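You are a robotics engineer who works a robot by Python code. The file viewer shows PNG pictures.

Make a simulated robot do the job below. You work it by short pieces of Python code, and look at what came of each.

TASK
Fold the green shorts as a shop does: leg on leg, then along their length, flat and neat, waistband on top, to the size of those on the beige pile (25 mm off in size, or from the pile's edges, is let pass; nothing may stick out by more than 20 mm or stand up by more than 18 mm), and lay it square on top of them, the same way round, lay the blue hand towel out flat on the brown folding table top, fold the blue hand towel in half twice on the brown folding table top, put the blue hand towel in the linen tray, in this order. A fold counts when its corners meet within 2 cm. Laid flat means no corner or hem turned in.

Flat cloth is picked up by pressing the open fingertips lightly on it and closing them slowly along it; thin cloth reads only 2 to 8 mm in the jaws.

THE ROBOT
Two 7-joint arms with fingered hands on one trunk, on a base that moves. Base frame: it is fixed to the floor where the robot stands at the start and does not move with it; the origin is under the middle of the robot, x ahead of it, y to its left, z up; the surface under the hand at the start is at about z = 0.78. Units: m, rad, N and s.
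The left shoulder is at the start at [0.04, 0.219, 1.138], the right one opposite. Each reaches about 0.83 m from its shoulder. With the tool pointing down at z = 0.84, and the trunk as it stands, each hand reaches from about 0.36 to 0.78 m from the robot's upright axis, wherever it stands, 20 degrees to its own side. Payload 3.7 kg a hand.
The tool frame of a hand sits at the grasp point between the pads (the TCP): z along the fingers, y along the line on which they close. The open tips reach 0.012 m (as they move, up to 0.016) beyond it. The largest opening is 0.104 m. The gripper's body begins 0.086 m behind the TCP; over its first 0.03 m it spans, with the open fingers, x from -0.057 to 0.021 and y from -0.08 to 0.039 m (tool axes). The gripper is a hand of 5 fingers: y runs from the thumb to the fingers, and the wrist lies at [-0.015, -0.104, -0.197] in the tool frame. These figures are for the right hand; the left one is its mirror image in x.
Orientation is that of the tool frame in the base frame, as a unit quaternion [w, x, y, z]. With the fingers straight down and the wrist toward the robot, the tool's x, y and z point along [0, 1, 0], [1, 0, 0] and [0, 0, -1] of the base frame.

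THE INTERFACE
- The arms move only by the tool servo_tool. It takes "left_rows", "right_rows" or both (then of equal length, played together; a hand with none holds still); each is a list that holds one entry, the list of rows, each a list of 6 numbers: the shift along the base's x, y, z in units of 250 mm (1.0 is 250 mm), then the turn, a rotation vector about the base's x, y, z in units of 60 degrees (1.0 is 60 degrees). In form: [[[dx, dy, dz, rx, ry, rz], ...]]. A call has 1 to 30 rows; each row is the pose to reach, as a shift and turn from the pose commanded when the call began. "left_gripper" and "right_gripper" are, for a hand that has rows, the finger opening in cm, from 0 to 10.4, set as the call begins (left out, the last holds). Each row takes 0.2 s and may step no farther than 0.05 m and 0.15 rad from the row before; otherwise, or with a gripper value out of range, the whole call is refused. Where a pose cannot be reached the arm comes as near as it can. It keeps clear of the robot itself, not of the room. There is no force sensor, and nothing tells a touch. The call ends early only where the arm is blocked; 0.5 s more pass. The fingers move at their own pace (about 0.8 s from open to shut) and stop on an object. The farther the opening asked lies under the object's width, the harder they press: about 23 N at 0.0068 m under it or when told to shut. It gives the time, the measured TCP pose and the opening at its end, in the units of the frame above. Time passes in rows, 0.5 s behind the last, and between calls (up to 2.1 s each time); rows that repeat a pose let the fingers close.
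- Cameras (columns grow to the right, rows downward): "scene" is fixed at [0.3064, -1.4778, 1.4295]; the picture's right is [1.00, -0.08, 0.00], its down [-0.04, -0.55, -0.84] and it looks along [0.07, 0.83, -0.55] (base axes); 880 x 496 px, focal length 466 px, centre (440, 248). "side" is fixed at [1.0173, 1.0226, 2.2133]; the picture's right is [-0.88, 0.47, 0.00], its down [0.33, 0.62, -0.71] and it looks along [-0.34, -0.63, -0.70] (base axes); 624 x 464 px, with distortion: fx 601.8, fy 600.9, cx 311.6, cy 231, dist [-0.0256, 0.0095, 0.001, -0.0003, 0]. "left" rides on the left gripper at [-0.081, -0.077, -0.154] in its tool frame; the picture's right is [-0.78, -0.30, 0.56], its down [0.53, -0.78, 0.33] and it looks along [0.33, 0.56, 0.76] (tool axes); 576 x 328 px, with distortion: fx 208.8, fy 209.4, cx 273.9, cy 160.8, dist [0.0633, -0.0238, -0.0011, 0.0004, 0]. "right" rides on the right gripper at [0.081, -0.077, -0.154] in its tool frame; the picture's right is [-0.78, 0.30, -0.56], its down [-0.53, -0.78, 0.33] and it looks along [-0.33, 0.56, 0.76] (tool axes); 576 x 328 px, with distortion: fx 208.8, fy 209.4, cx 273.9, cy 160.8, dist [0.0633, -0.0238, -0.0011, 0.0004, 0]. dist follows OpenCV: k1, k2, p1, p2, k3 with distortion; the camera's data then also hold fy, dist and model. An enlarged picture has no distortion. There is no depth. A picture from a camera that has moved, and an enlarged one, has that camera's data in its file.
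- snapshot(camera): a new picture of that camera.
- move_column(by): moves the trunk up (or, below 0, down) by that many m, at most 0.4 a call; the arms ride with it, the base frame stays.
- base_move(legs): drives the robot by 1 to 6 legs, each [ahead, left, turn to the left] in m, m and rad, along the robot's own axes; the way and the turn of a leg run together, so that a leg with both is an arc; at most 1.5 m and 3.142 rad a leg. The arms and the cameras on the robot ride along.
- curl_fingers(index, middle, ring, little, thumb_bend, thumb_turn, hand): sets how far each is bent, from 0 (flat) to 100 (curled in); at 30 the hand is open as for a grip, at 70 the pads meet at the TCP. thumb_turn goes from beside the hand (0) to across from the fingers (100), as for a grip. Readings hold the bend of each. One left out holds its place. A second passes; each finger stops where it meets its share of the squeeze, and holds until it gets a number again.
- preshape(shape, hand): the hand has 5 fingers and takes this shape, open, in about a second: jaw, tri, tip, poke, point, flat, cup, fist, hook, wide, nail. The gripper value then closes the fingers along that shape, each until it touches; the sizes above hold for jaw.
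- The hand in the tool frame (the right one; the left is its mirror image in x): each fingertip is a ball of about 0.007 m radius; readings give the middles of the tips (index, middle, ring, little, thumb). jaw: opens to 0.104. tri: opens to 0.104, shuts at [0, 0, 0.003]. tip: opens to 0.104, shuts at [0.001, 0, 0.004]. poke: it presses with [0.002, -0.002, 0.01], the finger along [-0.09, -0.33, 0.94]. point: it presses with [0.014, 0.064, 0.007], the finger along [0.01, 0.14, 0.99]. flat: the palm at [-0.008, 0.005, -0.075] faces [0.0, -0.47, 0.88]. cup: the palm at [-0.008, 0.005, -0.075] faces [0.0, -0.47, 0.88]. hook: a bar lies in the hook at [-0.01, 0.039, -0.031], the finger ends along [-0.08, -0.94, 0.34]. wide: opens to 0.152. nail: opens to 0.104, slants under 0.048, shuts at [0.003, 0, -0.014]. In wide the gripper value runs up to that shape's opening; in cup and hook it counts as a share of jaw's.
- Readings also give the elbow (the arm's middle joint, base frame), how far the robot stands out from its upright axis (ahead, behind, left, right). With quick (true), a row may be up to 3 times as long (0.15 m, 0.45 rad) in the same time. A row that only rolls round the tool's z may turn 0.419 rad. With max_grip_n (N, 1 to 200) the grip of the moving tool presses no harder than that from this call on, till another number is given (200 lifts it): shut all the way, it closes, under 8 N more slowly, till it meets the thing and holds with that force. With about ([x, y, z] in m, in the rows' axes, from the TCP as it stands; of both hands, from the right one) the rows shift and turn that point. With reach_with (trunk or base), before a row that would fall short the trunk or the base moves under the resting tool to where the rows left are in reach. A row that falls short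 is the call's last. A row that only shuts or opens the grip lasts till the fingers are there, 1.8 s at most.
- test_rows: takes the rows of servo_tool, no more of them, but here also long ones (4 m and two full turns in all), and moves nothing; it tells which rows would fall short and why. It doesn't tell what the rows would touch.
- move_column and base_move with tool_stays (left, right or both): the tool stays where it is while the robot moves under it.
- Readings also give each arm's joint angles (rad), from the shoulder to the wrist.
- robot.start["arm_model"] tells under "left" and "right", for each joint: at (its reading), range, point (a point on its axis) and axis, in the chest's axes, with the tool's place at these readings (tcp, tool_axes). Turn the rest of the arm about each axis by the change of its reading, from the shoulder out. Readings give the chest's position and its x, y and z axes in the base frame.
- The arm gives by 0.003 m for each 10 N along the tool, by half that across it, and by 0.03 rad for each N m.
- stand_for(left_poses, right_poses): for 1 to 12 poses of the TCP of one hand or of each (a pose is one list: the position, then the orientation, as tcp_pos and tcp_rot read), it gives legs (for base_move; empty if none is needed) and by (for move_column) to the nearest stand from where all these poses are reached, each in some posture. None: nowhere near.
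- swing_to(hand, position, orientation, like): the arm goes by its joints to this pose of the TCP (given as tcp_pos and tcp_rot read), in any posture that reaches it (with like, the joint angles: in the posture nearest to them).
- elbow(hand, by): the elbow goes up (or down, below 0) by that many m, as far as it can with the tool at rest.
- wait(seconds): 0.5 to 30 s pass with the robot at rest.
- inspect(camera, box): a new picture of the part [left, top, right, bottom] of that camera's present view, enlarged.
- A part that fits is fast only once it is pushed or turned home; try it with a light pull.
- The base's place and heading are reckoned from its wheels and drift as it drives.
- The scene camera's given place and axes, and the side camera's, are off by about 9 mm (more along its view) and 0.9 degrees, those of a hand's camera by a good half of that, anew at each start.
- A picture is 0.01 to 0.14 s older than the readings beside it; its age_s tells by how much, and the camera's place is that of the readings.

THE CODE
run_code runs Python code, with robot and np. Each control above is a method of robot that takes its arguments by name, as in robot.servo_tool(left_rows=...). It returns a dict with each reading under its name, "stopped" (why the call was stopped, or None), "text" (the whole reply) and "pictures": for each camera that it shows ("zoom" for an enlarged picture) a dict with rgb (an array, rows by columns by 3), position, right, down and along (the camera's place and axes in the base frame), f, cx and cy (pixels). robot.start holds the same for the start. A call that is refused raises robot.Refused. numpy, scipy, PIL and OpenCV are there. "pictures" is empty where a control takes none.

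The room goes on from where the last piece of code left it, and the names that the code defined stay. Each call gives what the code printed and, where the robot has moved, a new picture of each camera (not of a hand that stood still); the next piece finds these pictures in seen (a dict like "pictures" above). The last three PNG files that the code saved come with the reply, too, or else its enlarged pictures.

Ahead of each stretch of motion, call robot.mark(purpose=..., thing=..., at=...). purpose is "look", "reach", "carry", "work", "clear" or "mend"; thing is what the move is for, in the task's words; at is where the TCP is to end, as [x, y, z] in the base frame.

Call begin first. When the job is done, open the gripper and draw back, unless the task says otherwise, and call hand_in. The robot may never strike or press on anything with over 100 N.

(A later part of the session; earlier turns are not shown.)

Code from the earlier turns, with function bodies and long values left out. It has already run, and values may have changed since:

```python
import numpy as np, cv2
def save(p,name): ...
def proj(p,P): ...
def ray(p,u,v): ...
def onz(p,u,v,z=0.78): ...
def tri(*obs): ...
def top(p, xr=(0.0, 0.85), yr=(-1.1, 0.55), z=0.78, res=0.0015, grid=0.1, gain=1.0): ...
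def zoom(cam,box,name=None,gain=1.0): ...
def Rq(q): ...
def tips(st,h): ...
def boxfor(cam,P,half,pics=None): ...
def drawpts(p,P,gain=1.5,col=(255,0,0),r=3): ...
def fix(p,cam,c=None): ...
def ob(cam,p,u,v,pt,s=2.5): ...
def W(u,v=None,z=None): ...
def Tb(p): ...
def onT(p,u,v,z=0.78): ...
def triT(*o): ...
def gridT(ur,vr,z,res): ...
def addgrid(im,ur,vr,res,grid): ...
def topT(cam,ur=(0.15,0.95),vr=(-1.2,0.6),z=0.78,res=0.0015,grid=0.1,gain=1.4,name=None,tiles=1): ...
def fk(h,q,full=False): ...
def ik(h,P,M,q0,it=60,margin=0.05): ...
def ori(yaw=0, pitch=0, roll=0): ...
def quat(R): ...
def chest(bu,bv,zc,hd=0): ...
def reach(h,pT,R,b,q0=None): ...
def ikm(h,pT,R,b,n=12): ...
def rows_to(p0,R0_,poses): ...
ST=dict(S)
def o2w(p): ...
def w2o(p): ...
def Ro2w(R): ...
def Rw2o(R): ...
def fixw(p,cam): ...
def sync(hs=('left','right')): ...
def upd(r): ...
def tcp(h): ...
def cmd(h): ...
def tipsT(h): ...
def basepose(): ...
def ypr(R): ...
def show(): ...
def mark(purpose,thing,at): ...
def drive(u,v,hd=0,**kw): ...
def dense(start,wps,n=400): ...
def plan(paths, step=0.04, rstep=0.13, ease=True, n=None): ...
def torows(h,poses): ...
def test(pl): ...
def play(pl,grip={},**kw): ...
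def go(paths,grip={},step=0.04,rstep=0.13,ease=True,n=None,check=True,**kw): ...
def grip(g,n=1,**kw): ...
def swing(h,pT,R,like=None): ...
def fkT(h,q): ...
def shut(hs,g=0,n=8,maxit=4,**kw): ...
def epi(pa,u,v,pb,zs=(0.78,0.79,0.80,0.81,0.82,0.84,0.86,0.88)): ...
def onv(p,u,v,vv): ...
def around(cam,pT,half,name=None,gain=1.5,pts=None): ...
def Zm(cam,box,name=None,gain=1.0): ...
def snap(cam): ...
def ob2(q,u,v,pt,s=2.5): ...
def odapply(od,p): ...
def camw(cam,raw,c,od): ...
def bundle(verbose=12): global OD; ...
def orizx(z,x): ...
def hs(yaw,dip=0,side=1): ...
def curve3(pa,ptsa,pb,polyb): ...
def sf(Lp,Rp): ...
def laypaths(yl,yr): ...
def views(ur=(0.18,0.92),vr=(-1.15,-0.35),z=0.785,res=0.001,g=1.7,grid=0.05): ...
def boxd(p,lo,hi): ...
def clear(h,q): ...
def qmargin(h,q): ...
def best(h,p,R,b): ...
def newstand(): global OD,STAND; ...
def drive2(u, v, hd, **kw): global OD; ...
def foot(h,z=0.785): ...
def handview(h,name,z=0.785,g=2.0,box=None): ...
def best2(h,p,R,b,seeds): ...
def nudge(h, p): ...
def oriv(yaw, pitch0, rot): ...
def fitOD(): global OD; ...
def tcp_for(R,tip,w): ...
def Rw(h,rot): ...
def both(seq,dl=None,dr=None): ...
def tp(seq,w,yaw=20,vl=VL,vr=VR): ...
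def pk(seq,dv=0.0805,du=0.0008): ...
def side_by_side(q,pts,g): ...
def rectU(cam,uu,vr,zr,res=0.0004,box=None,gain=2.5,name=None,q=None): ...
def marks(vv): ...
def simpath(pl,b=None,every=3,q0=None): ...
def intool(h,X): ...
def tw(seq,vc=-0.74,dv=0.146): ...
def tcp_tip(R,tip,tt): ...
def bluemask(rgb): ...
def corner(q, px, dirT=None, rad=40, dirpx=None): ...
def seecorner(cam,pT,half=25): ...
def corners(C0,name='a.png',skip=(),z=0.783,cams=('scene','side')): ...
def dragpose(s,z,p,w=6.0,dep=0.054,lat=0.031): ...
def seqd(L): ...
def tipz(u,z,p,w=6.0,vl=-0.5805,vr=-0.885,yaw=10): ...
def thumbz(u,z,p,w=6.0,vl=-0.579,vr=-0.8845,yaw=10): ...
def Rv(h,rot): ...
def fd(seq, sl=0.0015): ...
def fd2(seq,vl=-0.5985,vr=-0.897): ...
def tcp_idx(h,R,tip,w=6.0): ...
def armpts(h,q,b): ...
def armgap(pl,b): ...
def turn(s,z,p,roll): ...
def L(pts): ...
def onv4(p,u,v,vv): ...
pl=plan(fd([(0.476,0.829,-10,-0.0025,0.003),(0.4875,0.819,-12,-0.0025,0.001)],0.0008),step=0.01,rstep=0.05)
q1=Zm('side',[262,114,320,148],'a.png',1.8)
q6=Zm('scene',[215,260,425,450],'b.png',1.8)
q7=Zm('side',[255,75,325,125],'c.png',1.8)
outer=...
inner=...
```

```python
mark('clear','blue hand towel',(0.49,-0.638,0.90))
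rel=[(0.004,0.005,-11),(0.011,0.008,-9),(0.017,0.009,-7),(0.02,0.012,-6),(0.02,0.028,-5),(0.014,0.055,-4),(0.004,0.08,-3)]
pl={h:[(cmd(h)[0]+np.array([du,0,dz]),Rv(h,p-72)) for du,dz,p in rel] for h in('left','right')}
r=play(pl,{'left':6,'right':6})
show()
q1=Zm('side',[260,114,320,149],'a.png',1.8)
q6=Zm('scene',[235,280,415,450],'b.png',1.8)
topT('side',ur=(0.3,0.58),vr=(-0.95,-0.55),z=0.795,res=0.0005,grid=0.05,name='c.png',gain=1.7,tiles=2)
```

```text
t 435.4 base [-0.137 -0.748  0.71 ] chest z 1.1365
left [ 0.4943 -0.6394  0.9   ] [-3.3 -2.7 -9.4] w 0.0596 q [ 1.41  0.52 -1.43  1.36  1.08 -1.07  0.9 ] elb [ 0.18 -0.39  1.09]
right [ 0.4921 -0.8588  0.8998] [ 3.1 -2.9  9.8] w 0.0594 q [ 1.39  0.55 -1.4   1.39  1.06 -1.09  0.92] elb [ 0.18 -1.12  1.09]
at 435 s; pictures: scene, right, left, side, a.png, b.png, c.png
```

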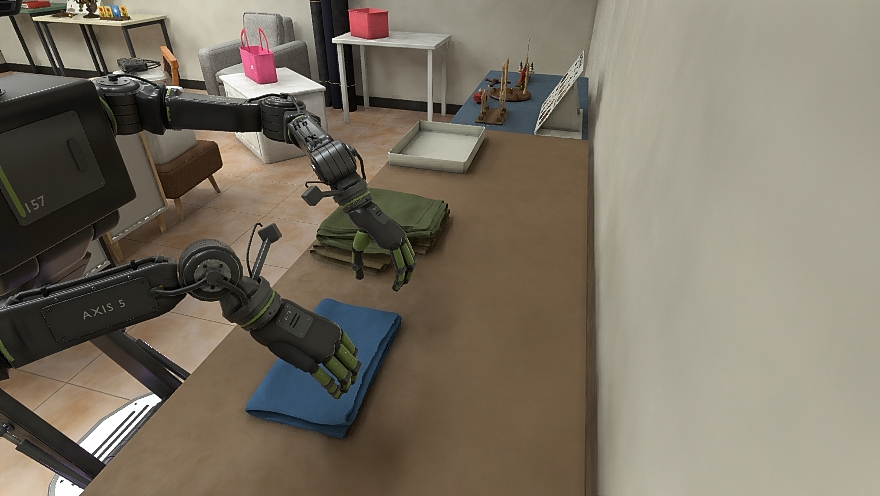

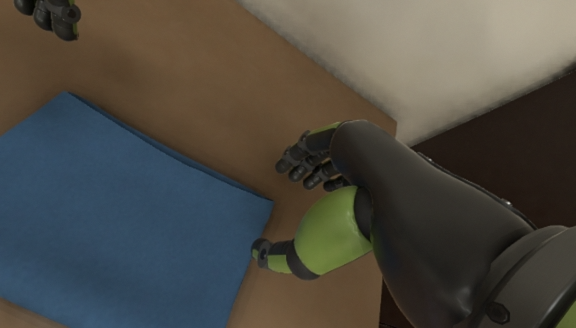

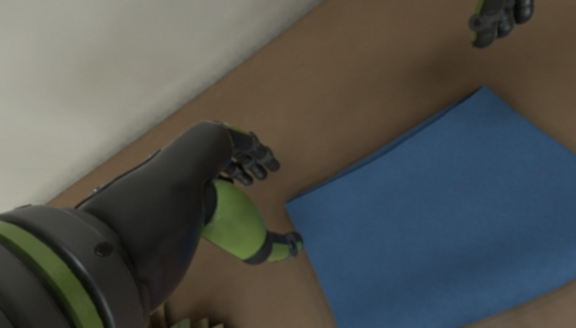

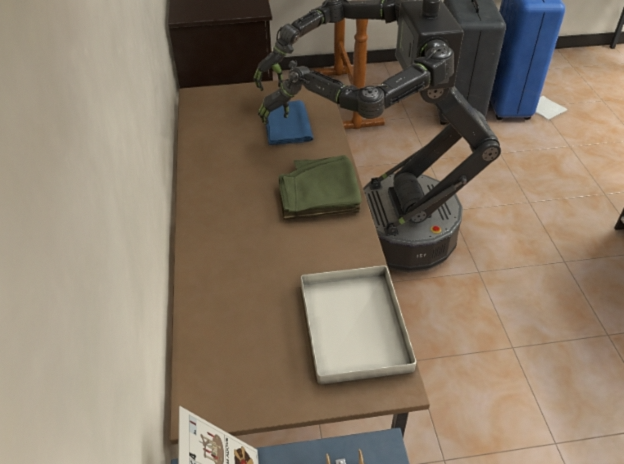

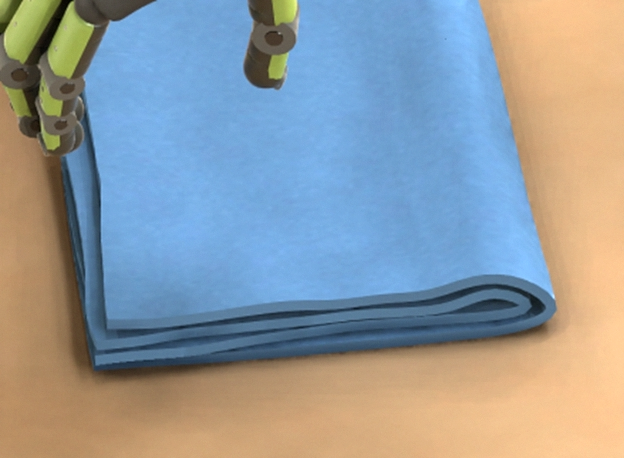

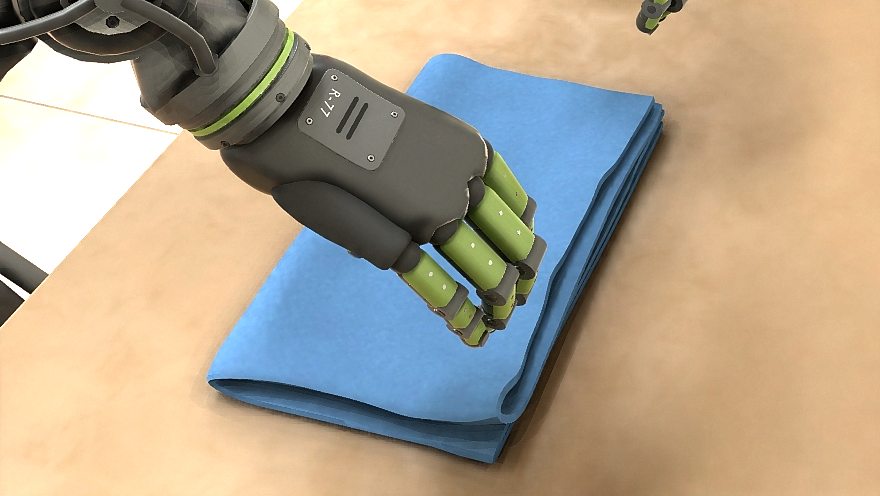

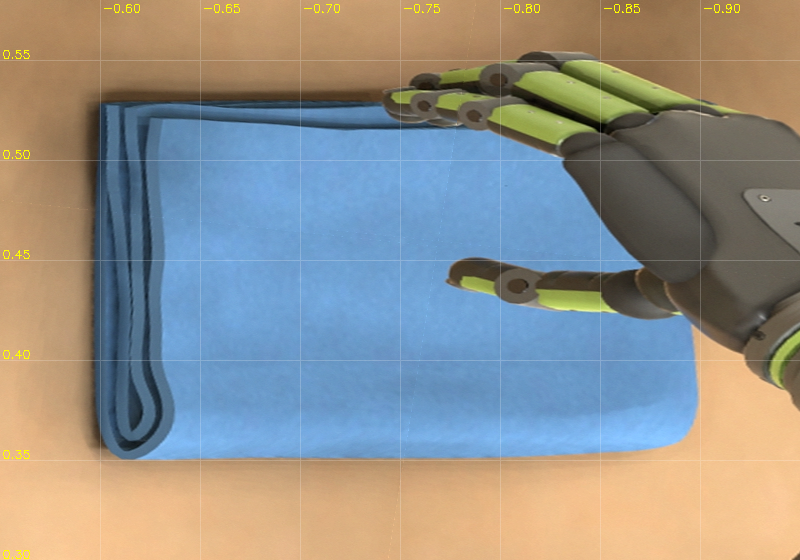

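```python
qa=Zm('side',[264,134,280,146],'a.png',1.8)
qb=Zm('scene',[388,306,410,330],'b.png',1.8)
qc=Zm('scene',[325,415,360,442],'c.png',1.8)
print(qa['rgb'].shape,qb['rgb'].shape,qc['rgb'].shape)
```

```text
(458, 624, 3) (496, 880, 3) (496, 880, 3)
at 435 s; pictures: a.png, b.png, c.png
```

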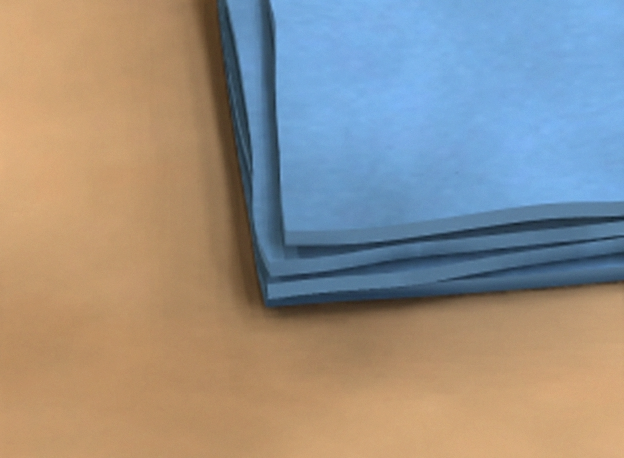

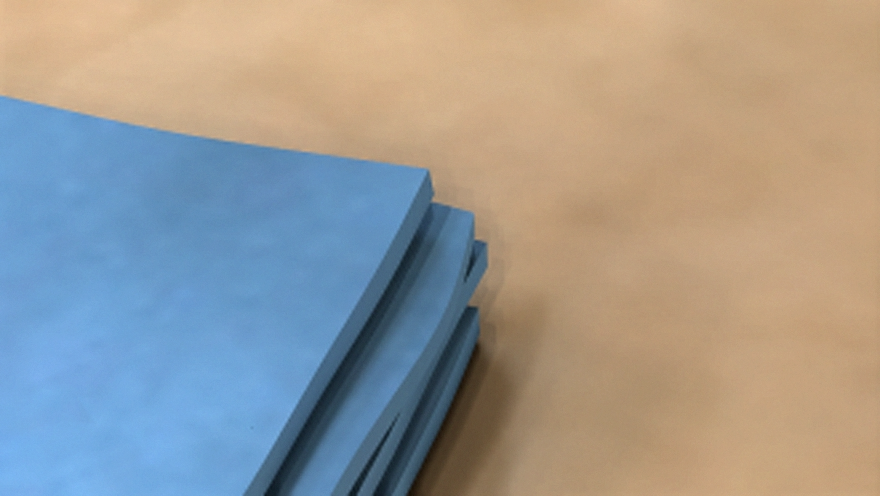

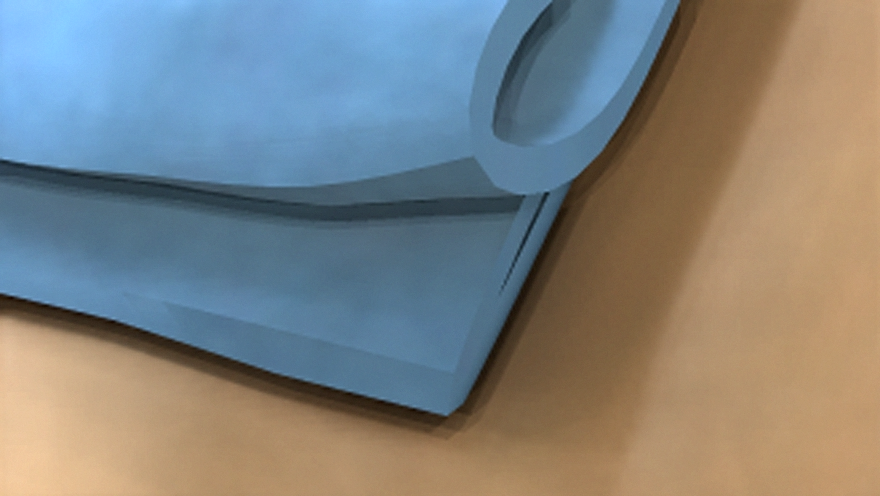

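```python
for nm,a,b in(('L4',(286,238),(431,182)),('L3',(271,270),(473,222)),('L2',(268,290),(486,253)),('L1',(267,302),(478,320))):
    print(nm,triT((qa,*a),(qb,*b)))
qd=Zm('right',[230,165,310,240],'a.png',2.2)
qe=Zm('left',[440,60,520,130],'b.png',2.2)
qf=Zm('side',[255,95,300,125],'c.png',1.8)
print(onT(qc,455,400,0.783),[onT(qc,510,170,z).round(3) for z in(0.795,0.8,0.805,0.81)])
```

```text
L4 (array([ 0.5206, -0.6175,  0.8028]), [0.0008, 0.0008])
L3 (array([ 0.525 , -0.6151,  0.7952]), [0.0009, 0.0009])
L2 (array([ 0.5262, -0.6143,  0.7896]), [0.0008, 0.0008])
L1 (array([ 0.5265, -0.6189,  0.7825]), [0.0008, 0.0008])
[ 0.52525887 -0.89019678  0.783     ] [array([ 0.524, -0.873,  0.795]), array([ 0.526, -0.876,  0.8  ]), array([ 0.528, -0.879,  0.805]), array([ 0.53 , -0.882,  0.81 ])]
at 435 s; pictures: a.png, b.png, c.png
```

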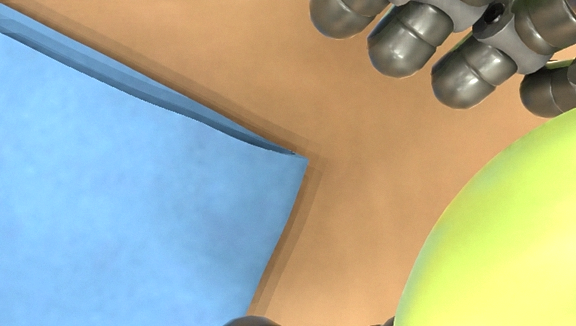

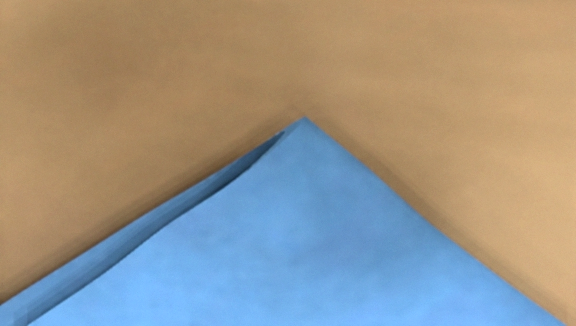

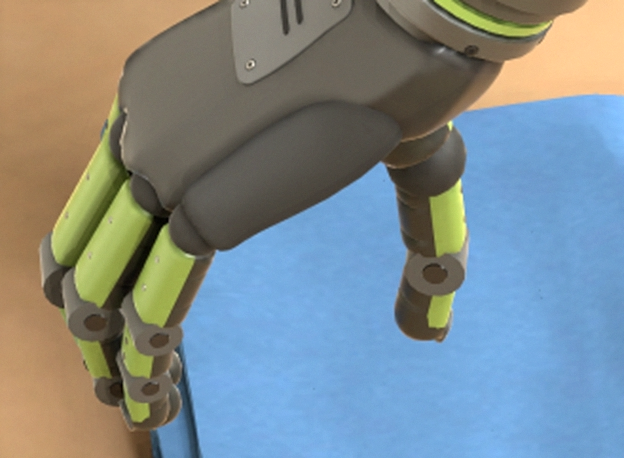

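```python
print('upper R',triT((qd,306,159),(qe,305,118),(qc,515,180)), triT((qd,306,159),(qc,515,180)),triT((qe,305,118),(qc,515,180)))
print('crease L',onv4(q1,556,308,-0.615),'crease R',onT(q6,207,380,0.792))
qs=Zm('side',[290,255,430,395],'a.png',1.3)
qt=Zm('scene',[380,110,500,180],'b.png',1.3)
print({k:ST[k] for k in ST if 'stand' in k or 'out' in k})
```

```text
upper R (array([ 0.5301, -0.884 ,  0.8089]), [0.0018, 0.0013, 0.0015]) (array([ 0.5305, -0.8846,  0.8104]), [0.0014, 0.0014]) (array([ 0.5299, -0.8827,  0.8084]), [0.0009, 0.0009])
crease L [ 0.35049174 -0.615       0.79260198] crease R [ 0.35550042 -0.89179879  0.792     ]
{'stands out': [0.702, 0.359, 0.431, 0.441], "right joints allow a turn about the tool's z of": [1.571, -1.396], "left joints allow a turn about the tool's z of": [1.396, -1.571]}
at 435 s; pictures: a.png, b.png
```

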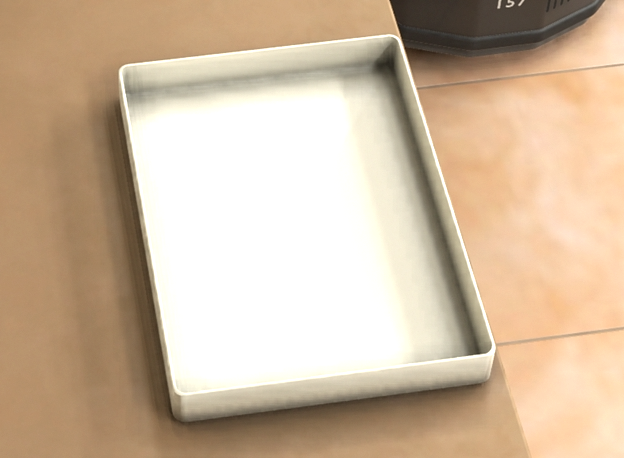

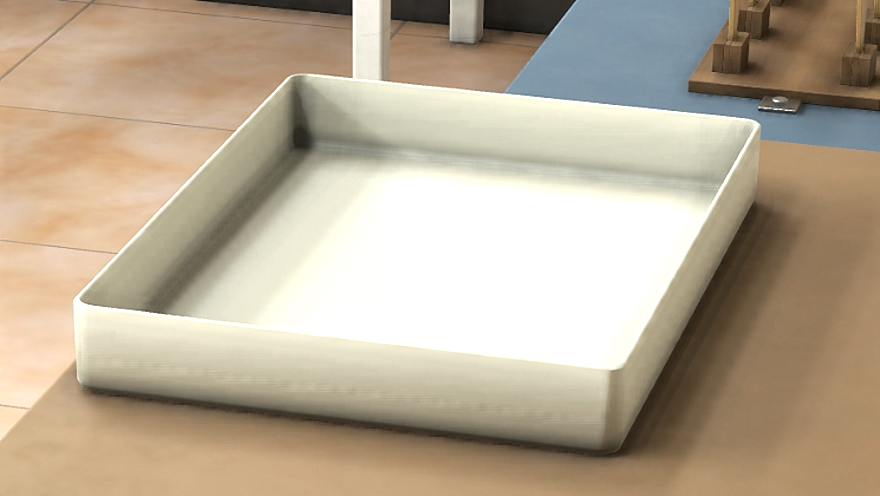

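```python
mark('work','blue hand towel',(0.477,-0.645,0.80))
def pat(z,ul=0.512,ur=0.516,p=-6):
    return {'left':(tcp_for(ori(-4,p),(ul,-0.651,z),6),ori(-4,p)),'right':(tcp_for(ori(4,p),(ur,-0.852,z),6),ori(4,p))}
pl=plan(seqd([pat(0.835),pat(0.812)]),step=0.03,rstep=0.08)
for h in pl:
    pl[h]+= [pat(z)[h] for z in (0.802,0.796,0.795,0.795,0.803,0.818,0.836,0.845)]
for h in pl:
    p,R=pat(0.795)[h];sx=1 if h=='right' else -1
    print(h,[ (p+Tb(R.apply([sx*x,y,z]))).round(3).tolist() for x,y,z in((0.006,0.037,0.004),(-0.011,0.037,0.004),(-0.028,0.038,0),(0,-0.038,0.002))])
simpath(pl,(*basepose()[:2],1.138,basepose()[2]),every=0)
r=play(pl)
qa=Zm('side',[264,134,280,146],'a.png',1.8)
qb=Zm('scene',[388,306,410,330],'b.png',1.8)
qc=Zm('scene',[325,415,360,442],'c.png',1.8)
```

```text
left [[0.512, -0.657, 0.795], [0.513, -0.64, 0.795], [0.515, -0.623, 0.799], [0.438, -0.646, 0.805]]
right [[0.516, -0.846, 0.795], [0.517, -0.863, 0.795], [0.519, -0.88, 0.799], [0.442, -0.857, 0.805]]
left maxerr 0.0003 min elbow z 1.06 min clear 0.228 end [ 1.39  0.4  -1.53  1.29  0.99 -1.14  0.92]
right maxerr 0.0003 min elbow z 1.058 min clear 0.231 end [ 1.36  0.46 -1.49  1.31  0.98 -1.14  0.89]
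at 438 s; pictures: scene, right, left, side, a.png, b.png, c.png
```

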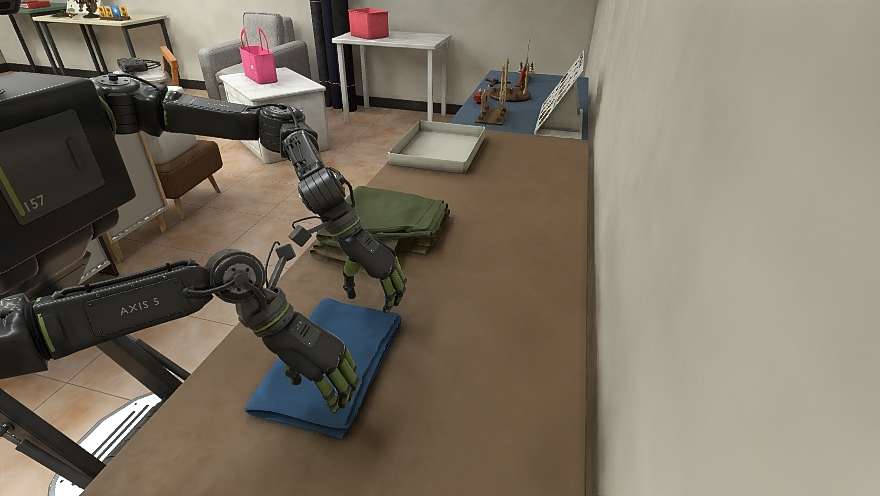

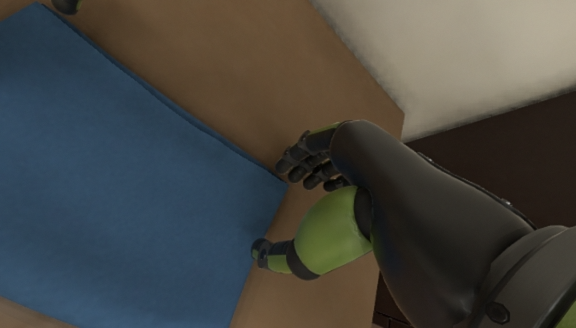

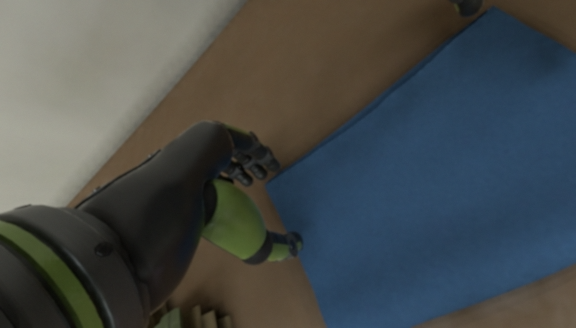

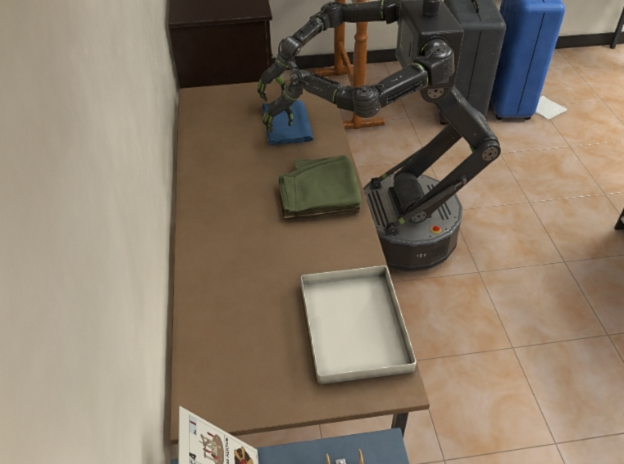

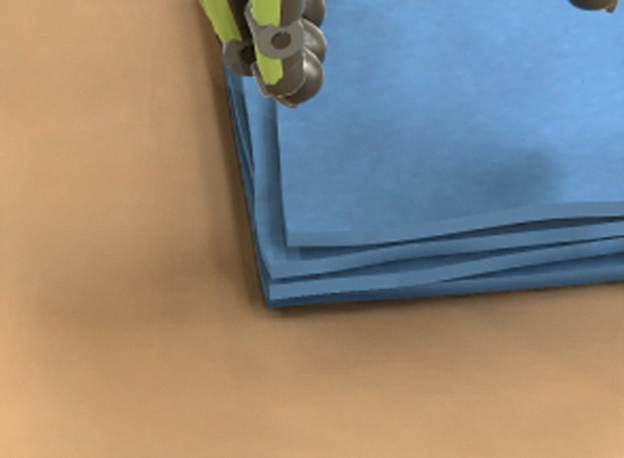

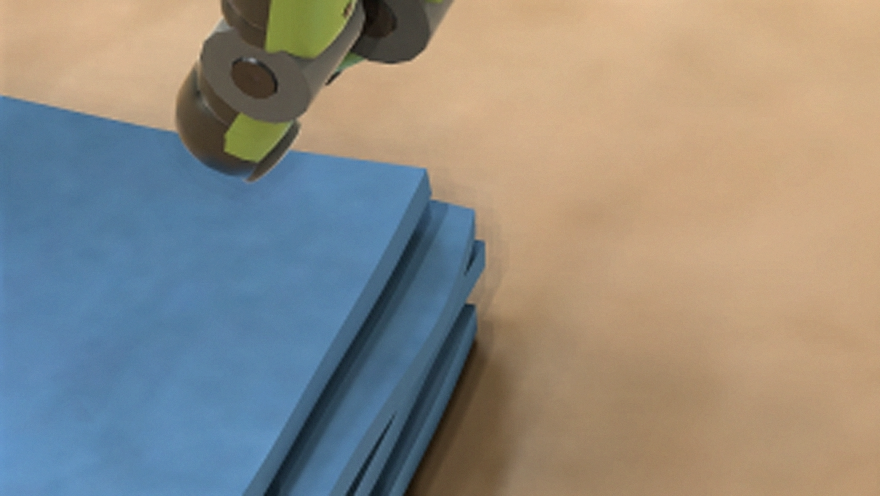

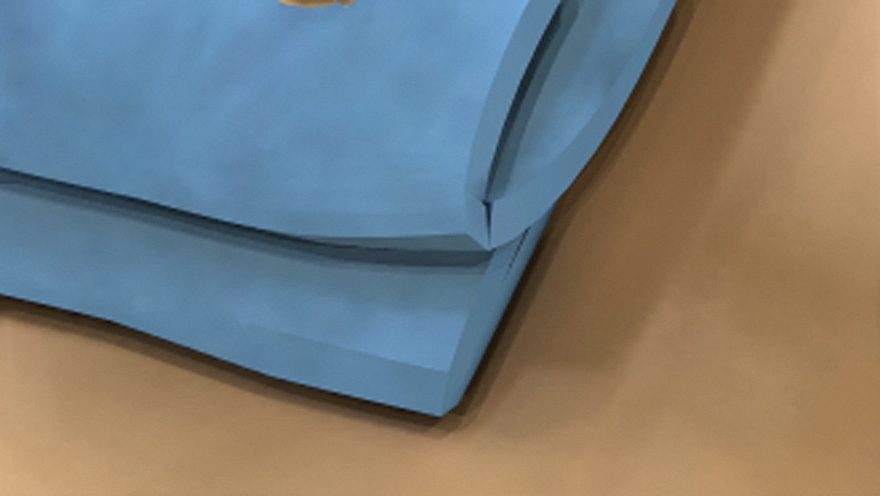

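```python
VL,VR=-0.655,-0.851
def tz(u,z,p,yaw=8): return tipz(u,z,p,6.0,VL,VR,yaw)
b=(*basepose()[:2],1.138,basepose()[2])
pl1=plan(seqd([tz(0.46,0.846,-6,6),tz(0.418,0.832,-6),tz(0.411,0.812,-6)]),step=0.03,rstep=0.08)
for h in pl1: pl1[h]+=[tz(0.411,z,-6)[h] for z in(0.801,0.7945,0.7935)]
us=[0.408,0.398,0.382,0.362,0.342,0.322,0.302,0.283,0.266,0.251,0.239,0.230,0.225,0.223]
ps=[-6,-6,-6,-6,-6,-6,-6,-5,-1,5,12,19,25,29]
pl2=seqd([tz(u,0.7935,p) for u,p in zip(us,ps)])
pla={h:pl1[h]+pl2[h] for h in pl1}
simpath(pla,b,every=5);print(armgap(pla,b),len(pla['left']))
for (p,R) in pl2['left'][5:]: print((p+Tb(R.apply([0,-0.038,0.002]))).round(3))
```

```text
left 0 [ 1.37  0.43 -1.5   1.35  0.97 -1.17  0.93] 0.0002 elb [ 0.19 -0.41  1.08]
left 5 [ 1.28  0.58 -1.56  1.75  0.82 -1.21  1.13] 0.0 elb [ 0.16 -0.36  1.06]
left 10 [ 1.25  0.59 -1.58  1.78  0.77 -1.2   1.18] 0.0 elb [ 0.16 -0.36  1.05]
left 15 [ 1.19  0.69 -1.62  2.14  0.63 -1.37  1.39] 0.0 elb [ 0.13 -0.34  1.04]
left 20 [ 0.91  0.73 -1.91  2.41 -0.31 -1.6   1.7 ] 0.0001 elb [ 0.09 -0.33  0.98]
left 22 [ 0.83  0.71 -2.01  2.35 -0.63 -1.64  1.76] 0.0 elb [ 0.08 -0.33  0.96]
left maxerr 0.0003 min elbow z 0.961 min clear -0.0 end [ 0.83  0.71 -2.01  2.35 -0.63 -1.64  1.76]
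right 0 [ 1.36  0.49 -1.49  1.38  0.97 -1.16  0.92] 0.0 elb [ 0.19 -1.09  1.08]
right 5 [ 1.27  0.66 -1.54  1.78  0.82 -1.2   1.12] 0.0 elb [ 0.16 -1.14  1.06]
right 10 [ 1.23  0.67 -1.56  1.81  0.77 -1.19  1.17] 0.0 elb [ 0.15 -1.14  1.05]
right 15 [ 1.17  0.77 -1.6   2.17  0.62 -1.35  1.38] 0.0 elb [ 0.13 -1.17  1.04]
right 20 [ 0.86  0.82 -1.87  2.43 -0.35 -1.56  1.69] 0.0002 elb [ 0.08 -1.18  0.98]
right 22 [ 0.77  0.8  -1.97  2.37 -0.68 -1.59  1.76] 0.0 elb [ 0.06 -1.18  0.97]
right maxerr 0.0003 min elbow z 0.966 min clear -0.003 end [ 0.77  0.8  -1.97  2.37 -0.68 -1.59  1.76]
0.003 23
[ 0.248 -0.645  0.803]
[ 0.228 -0.645  0.803]
[ 0.209 -0.645  0.802]
[ 0.192 -0.645  0.797]
[ 0.177 -0.645  0.789]
[ 0.166 -0.645  0.78 ]
[ 0.159 -0.645  0.771]
[ 0.157 -0.645  0.764]
[ 0.157 -0.646  0.759]
at 438 s; pictures: none, as the robot has not moved
```

```python
for VL,VR,yw in((-0.652,-0.855,10),(-0.652,-0.855,14),(-0.650,-0.857,12),(-0.655,-0.853,18)):
    pl2=seqd([tz(u,0.7935,p,yw) for u,p in zip(us,ps)])
    print(VL,VR,yw,armgap(pl2,b));simpath(pl2,b,every=0)
```

```text
-0.652 -0.855 10 0.027
left maxerr 0.0002 min elbow z 0.964 min clear 0.001 end [ 0.8   0.76 -1.97  2.36 -0.65 -1.56  1.73]
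right maxerr 0.0002 min elbow z 0.971 min clear -0.001 end [ 0.74  0.86 -1.93  2.38 -0.7  -1.51  1.74]
-0.652 -0.855 14 0.043
left maxerr 0.0002 min elbow z 0.968 min clear 0.006 end [ 0.75  0.84 -1.91  2.36 -0.68 -1.41  1.69]
right maxerr 0.0003 min elbow z 0.978 min clear 0.008 end [ 0.69  0.93 -1.86  2.38 -0.72 -1.36  1.7 ]
-0.65 -0.857 12 0.039
left maxerr 0.0002 min elbow z 0.966 min clear 0.004 end [ 0.77  0.81 -1.94  2.36 -0.67 -1.48  1.71]
right maxerr 0.0002 min elbow z 0.975 min clear 0.004 end [ 0.71  0.9  -1.89  2.38 -0.72 -1.43  1.72]
-0.655 -0.853 18 0.054
left maxerr 0.0003 min elbow z 0.973 min clear 0.014 end [ 0.71  0.9  -1.84  2.36 -0.69 -1.28  1.65]
right maxerr 0.0003 min elbow z 0.985 min clear 0.018 end [ 0.65  0.99 -1.8   2.38 -0.73 -1.23  1.67]
at 438 s; pictures: none, as the robot has not moved
```

```python
VL,VR=-0.655,-0.853
pl1=plan(seqd([tz(0.46,0.846,-6,11),tz(0.418,0.832,-6,17),tz(0.411,0.812,-6,18)]),step=0.03,rstep=0.08)
for h in pl1: pl1[h]+=[tz(0.411,z,-6,18)[h] for z in(0.801,0.7945,0.7935)]
pl2=seqd([tz(u,0.7935,p,18) for u,p in zip(us,ps)])
mark('reach','blue hand towel',tuple(pl1['left'][-1][0]))
r=play(pl1)
print(tipsT('left').round(4));print(tipsT('right').round(4))
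mark('carry','blue hand towel',tuple(pl2['left'][-1][0]))
r=play(pl2)
show();print(tipsT('left').round(4));print(tipsT('right').round(4))
q1=Zm('side',[300,90,390,156],'a.png',1.8)
q6=Zm('scene',[120,250,350,420],'b.png',1.8)
qa=Zm('left',[190,110,400,300]);qb=Zm('right',[170,120,380,310])
save(np.hstack([np.clip(q['rgb']*2.0,0,255).astype(np.uint8) for q in(qa,qb)]),'c.png')
```

```text
[[ 0.4075 -0.6585  0.7975]
 [ 0.4135 -0.6434  0.7986]
 [ 0.4206 -0.6276  0.8027]
 [ 0.4271 -0.6138  0.8129]
 [ 0.3409 -0.6308  0.8061]]
[[ 0.4102 -0.8484  0.7991]
 [ 0.4155 -0.8649  0.8005]
 [ 0.4215 -0.8803  0.8037]
 [ 0.4299 -0.8922  0.8151]
 [ 0.3409 -0.8769  0.8073]]
t 444.0 base [-0.137 -0.748  0.71 ] chest z 1.1397
left [ 0.1897 -0.6446  0.7828] [-18.1  29.9   0.1] w 0.0605 q [ 0.7   0.92 -1.85  2.37 -0.73 -1.28  1.66] elb [ 0.03 -0.29  0.98]
right [ 0.1902 -0.8652  0.7832] [17.8 29.4 -0.2] w 0.0603 q [ 0.63  0.98 -1.78  2.39 -0.74 -1.25  1.66] elb [ 0.02 -1.22  0.98]
[[ 0.2209 -0.6615  0.7978]
 [ 0.2263 -0.6445  0.7985]
 [ 0.2302 -0.6288  0.8009]
 [ 0.2295 -0.6124  0.8118]
 [ 0.1604 -0.6346  0.7618]]
[[ 0.2211 -0.8491  0.7977]
 [ 0.2258 -0.8653  0.7996]
 [ 0.23   -0.8818  0.8025]
 [ 0.2308 -0.8962  0.8137]
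 [ 0.1597 -0.8749  0.7616]]
at 444 s; pictures: scene, right, left, side, a.png, b.png, c.png
```

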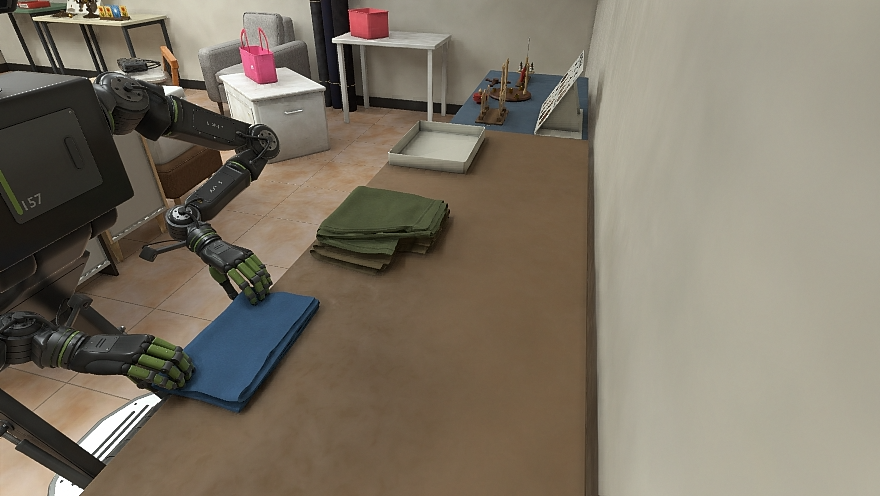

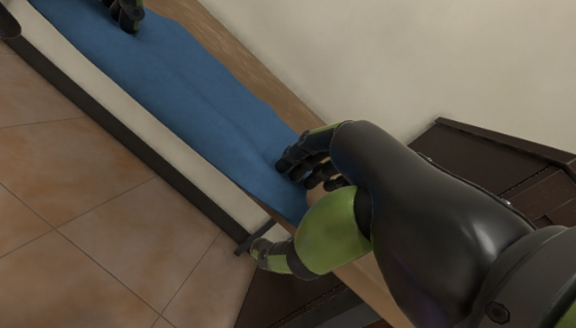

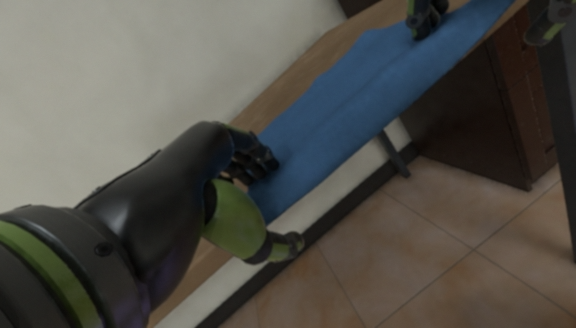

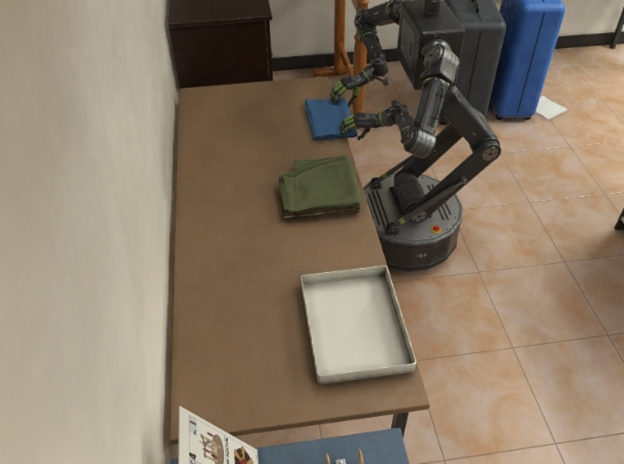

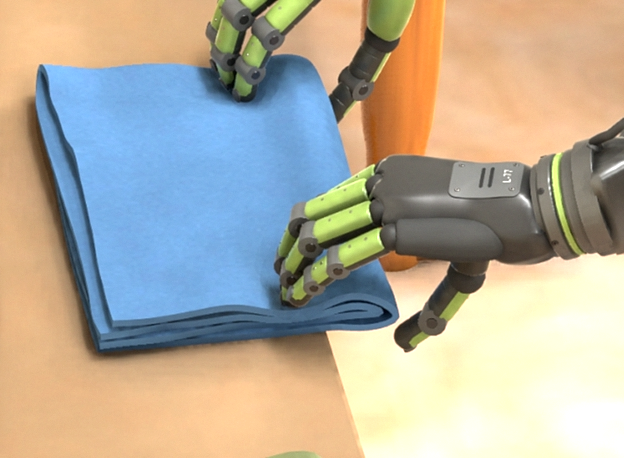

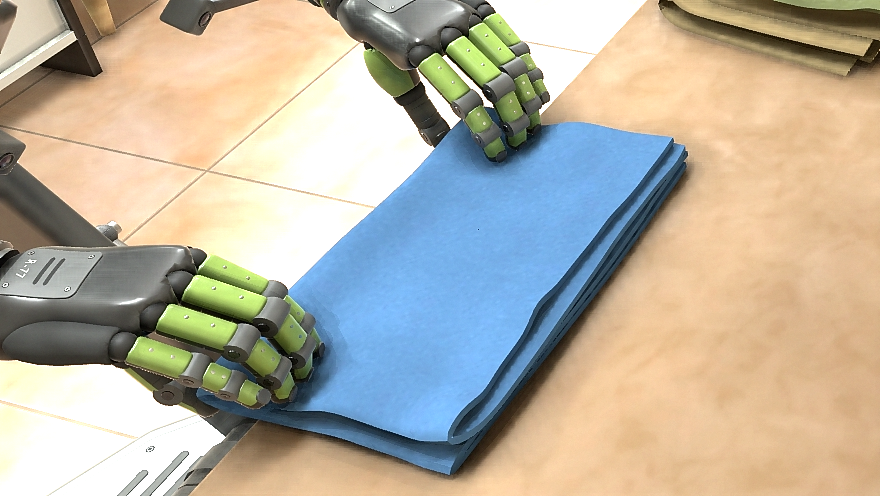

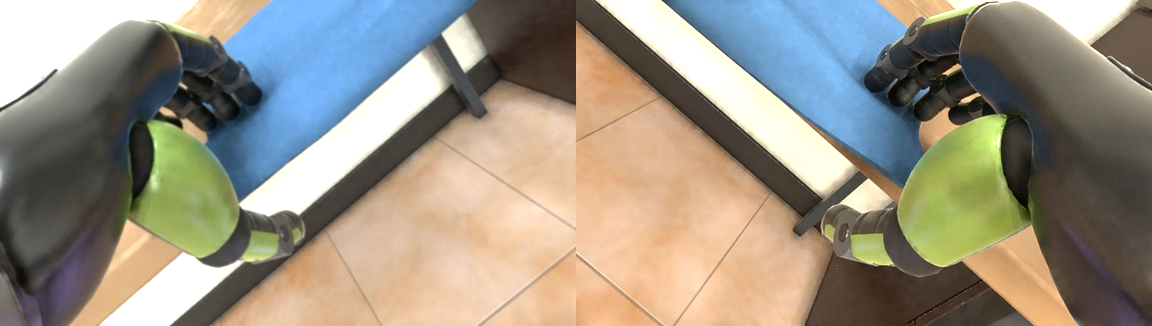

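```python
for nm,(x,y) in dict(edge=(398,316),bot=(375,328),top=(355,293),tab=(326,331),L1=(100,349),L4=(113,323)).items(): print(nm,onv4(q1,x,y,-0.616).round(4))
print('right',onT(q6,196,393,0.785).round(3),onT(q6,452,472,0.781).round(3),onT(q6,450,440,0.805).round(3))
for p in (72,80,86):
    pl={h:[(np.array([0.195,v,0.795]),ori(sg*16,p))] for h,v,sg in(('left',-0.652,-1),('right',-0.855,1))}
    pl=plan(pl)
    print(p);simpath(pl,b,every=0);print(armgap(pl,b))
print([ (j['range']) for j in robot.start['arm_model']['left']['joints']] if 'joints' in robot.start['arm_model']['left'] else robot.start['arm_model']['left'].keys())
```

```text
edge [ 0.1722 -0.616   0.7892]
bot [ 0.1854 -0.616   0.7822]
top [ 0.1982 -0.616   0.8083]
tab [ 0.2143 -0.616   0.7834]
L1 [ 0.3466 -0.616   0.7856]
L4 [ 0.3389 -0.616   0.803 ]
right [ 0.166 -0.885  0.785] [ 0.34  -0.89   0.781] [ 0.343 -0.887  0.805]
72
left maxerr 0.0001 min elbow z 0.913 min clear 0.016 end [ 0.48  0.72 -1.9   1.87 -1.66 -1.58  2.1 ]
right maxerr 0.0001 min elbow z 0.92 min clear 0.021 end [ 0.41  0.79 -1.83  1.88 -1.7  -1.56  2.13]
0.091
80
left maxerr 0.0001 min elbow z 0.901 min clear 0.016 end [ 0.46  0.67 -1.89  1.73 -1.77 -1.67  2.17]
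right maxerr 0.0001 min elbow z 0.907 min clear 0.021 end [ 0.4   0.73 -1.82  1.74 -1.81 -1.65  2.2 ]
0.088
86
left maxerr 0.0001 min elbow z 0.893 min clear 0.016 end [ 0.45  0.62 -1.88  1.62 -1.84 -1.74  2.22]
right maxerr 0.0001 min elbow z 0.898 min clear 0.022 end [ 0.39  0.68 -1.81  1.63 -1.88 -1.73  2.25]
0.085
dict_keys(['at', 'range', 'point', 'axis', 'slides', 'tcp', 'tool_axes'])
at 444 s; pictures: none, as the robot has not moved
```

```python
def th(u,z,p,vl,vr,yaw,du=0.0015):
    d=thumbz(u,z,p,6.0,vl,vr,yaw);return {'left':(d['left'][0]+[du,0,0],d['left'][1]),'right':(d['right'][0]-[du,0,0],d['right'][1])}
S=[th(0.1635,0.764,38,-0.636,-0.873,18,0),th(0.172,0.762,52,-0.640,-0.868,17,0.0005),th(0.183,0.759,67,-0.645,-0.862,16),th(0.1925,0.7565,80,-0.649,-0.857,15)]
pl=plan(seqd(S),step=0.02,rstep=0.125)
print(len(pl['left']),pl['left'][-1][0],pl['right'][-1][0]);simpath(pl,b,every=0)
mark('reach','blue hand towel',tuple(pl['left'][-1][0]))
r=play(pl)
print(tipsT('left').round(4));print(tipsT('right').round(4))
q1=Zm('side',[320,110,380,154],'a.png',1.8)
qa=Zm('left',[190,110,400,300]);qb=Zm('right',[170,120,380,310])
save(np.hstack([np.clip(q['rgb']*2.0,0,255).astype(np.uint8) for q in(qa,qb)]),'c.png')
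```

```text
9 [ 0.1973523  -0.64989825  0.79345883] [ 0.1943523  -0.85610175  0.79345883]
left maxerr 0.0001 min elbow z 0.9 min clear 0.014 end [ 0.46  0.66 -1.89  1.72 -1.76 -1.68  2.16]
right maxerr 0.0001 min elbow z 0.905 min clear 0.02 end [ 0.39  0.72 -1.81  1.74 -1.81 -1.67  2.19]
[[ 0.2066 -0.6562  0.8273]
 [ 0.2115 -0.6406  0.8291]
 [ 0.2123 -0.6224  0.8295]
 [ 0.205  -0.6054  0.8326]
 [ 0.1942 -0.6468  0.7555]]
[[ 0.2031 -0.8496  0.8291]
 [ 0.2076 -0.8652  0.829 ]
 [ 0.2074 -0.8835  0.8308]
 [ 0.2005 -0.8998  0.8352]
 [ 0.1907 -0.8587  0.755 ]]
at 447 s; pictures: scene, right, left, side, a.png, c.png
```

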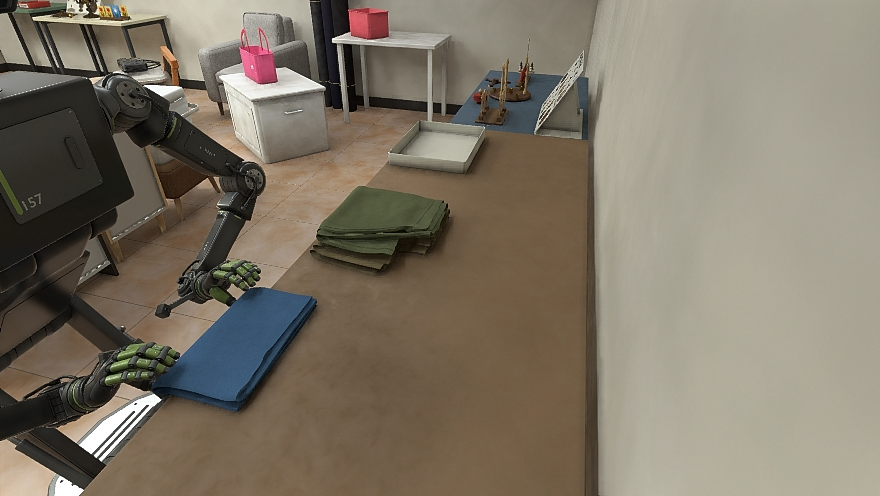

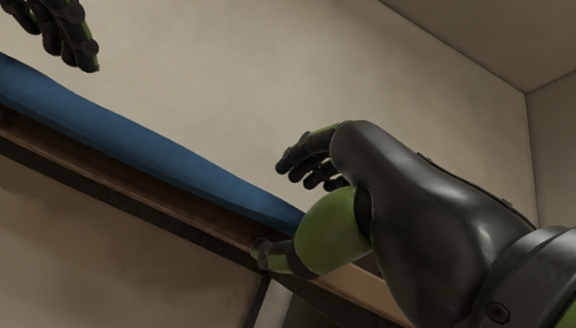

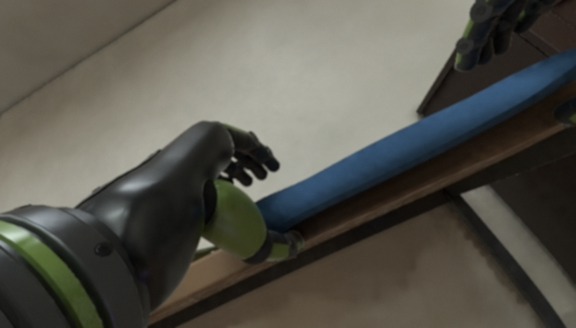

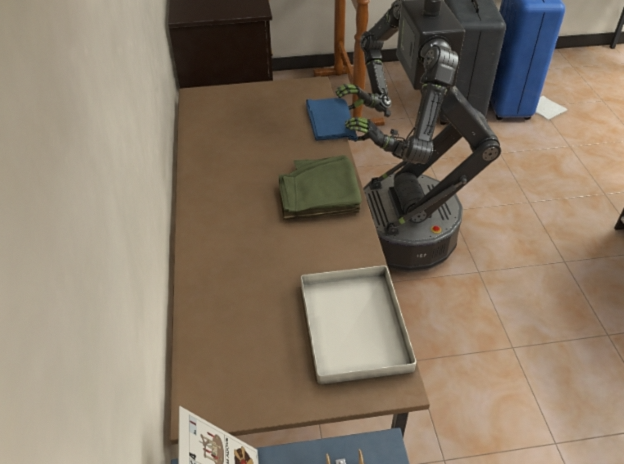

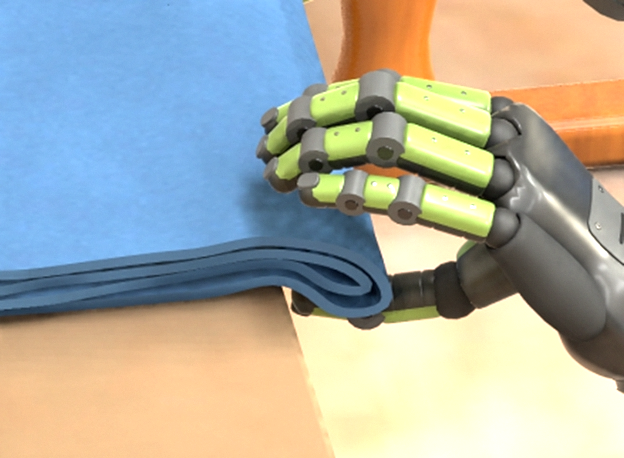

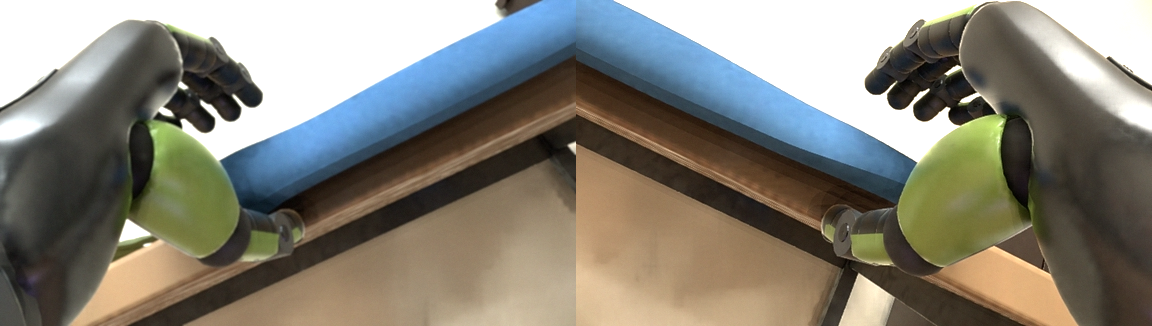

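```python
pl={h:[(cmd(h)[0]+np.array([0,0,dz]),cmd(h)[1]) for dz in (0.001,0.002,0.002,0.002,0.002,0.002,0.002,0.002,0.002)] for h in('left','right')}
r=play(pl,{'left':0,'right':0})
show();print(tipsT('left').round(4));print(tipsT('right').round(4))
q1=Zm('side',[300,90,380,150],'a.png',1.8)
q6=Zm('scene',[120,250,350,420],'b.png',1.8)
qa=Zm('left',[190,110,400,300]);qb=Zm('right',[170,120,380,310])
save(np.hstack([np.clip(q['rgb']*2.0,0,255).astype(np.uint8) for q in(qa,qb)]),'c.png')
```

```text
t 449.2 base [-0.137 -0.748  0.71 ] chest z 1.1397
left [ 0.198  -0.6498  0.7965] [-14.6  79.8  -0.4] w 0.0 q [ 0.45  0.68 -1.88  1.74 -1.77 -1.68  2.17] elb [ 0.01 -0.34  0.9 ]
right [ 0.1948 -0.8595  0.7948] [13.9 79.9  1.2] w 0.0004 q [ 0.4   0.72 -1.83  1.74 -1.8  -1.67  2.18] elb [ 0.   -1.16  0.9 ]
[[ 0.2022 -0.6574  0.8042]
 [ 0.2079 -0.6415  0.8034]
 [ 0.2074 -0.623   0.802 ]
 [ 0.198  -0.6051  0.8048]
 [ 0.1984 -0.6504  0.7796]]
[[ 0.2014 -0.8522  0.8017]
 [ 0.2044 -0.8687  0.8022]
 [ 0.2032 -0.8866  0.7973]
 [ 0.1956 -0.9046  0.8035]
 [ 0.196  -0.8586  0.7768]]
at 450 s; pictures: scene, right, left, side, a.png, b.png, c.png
```

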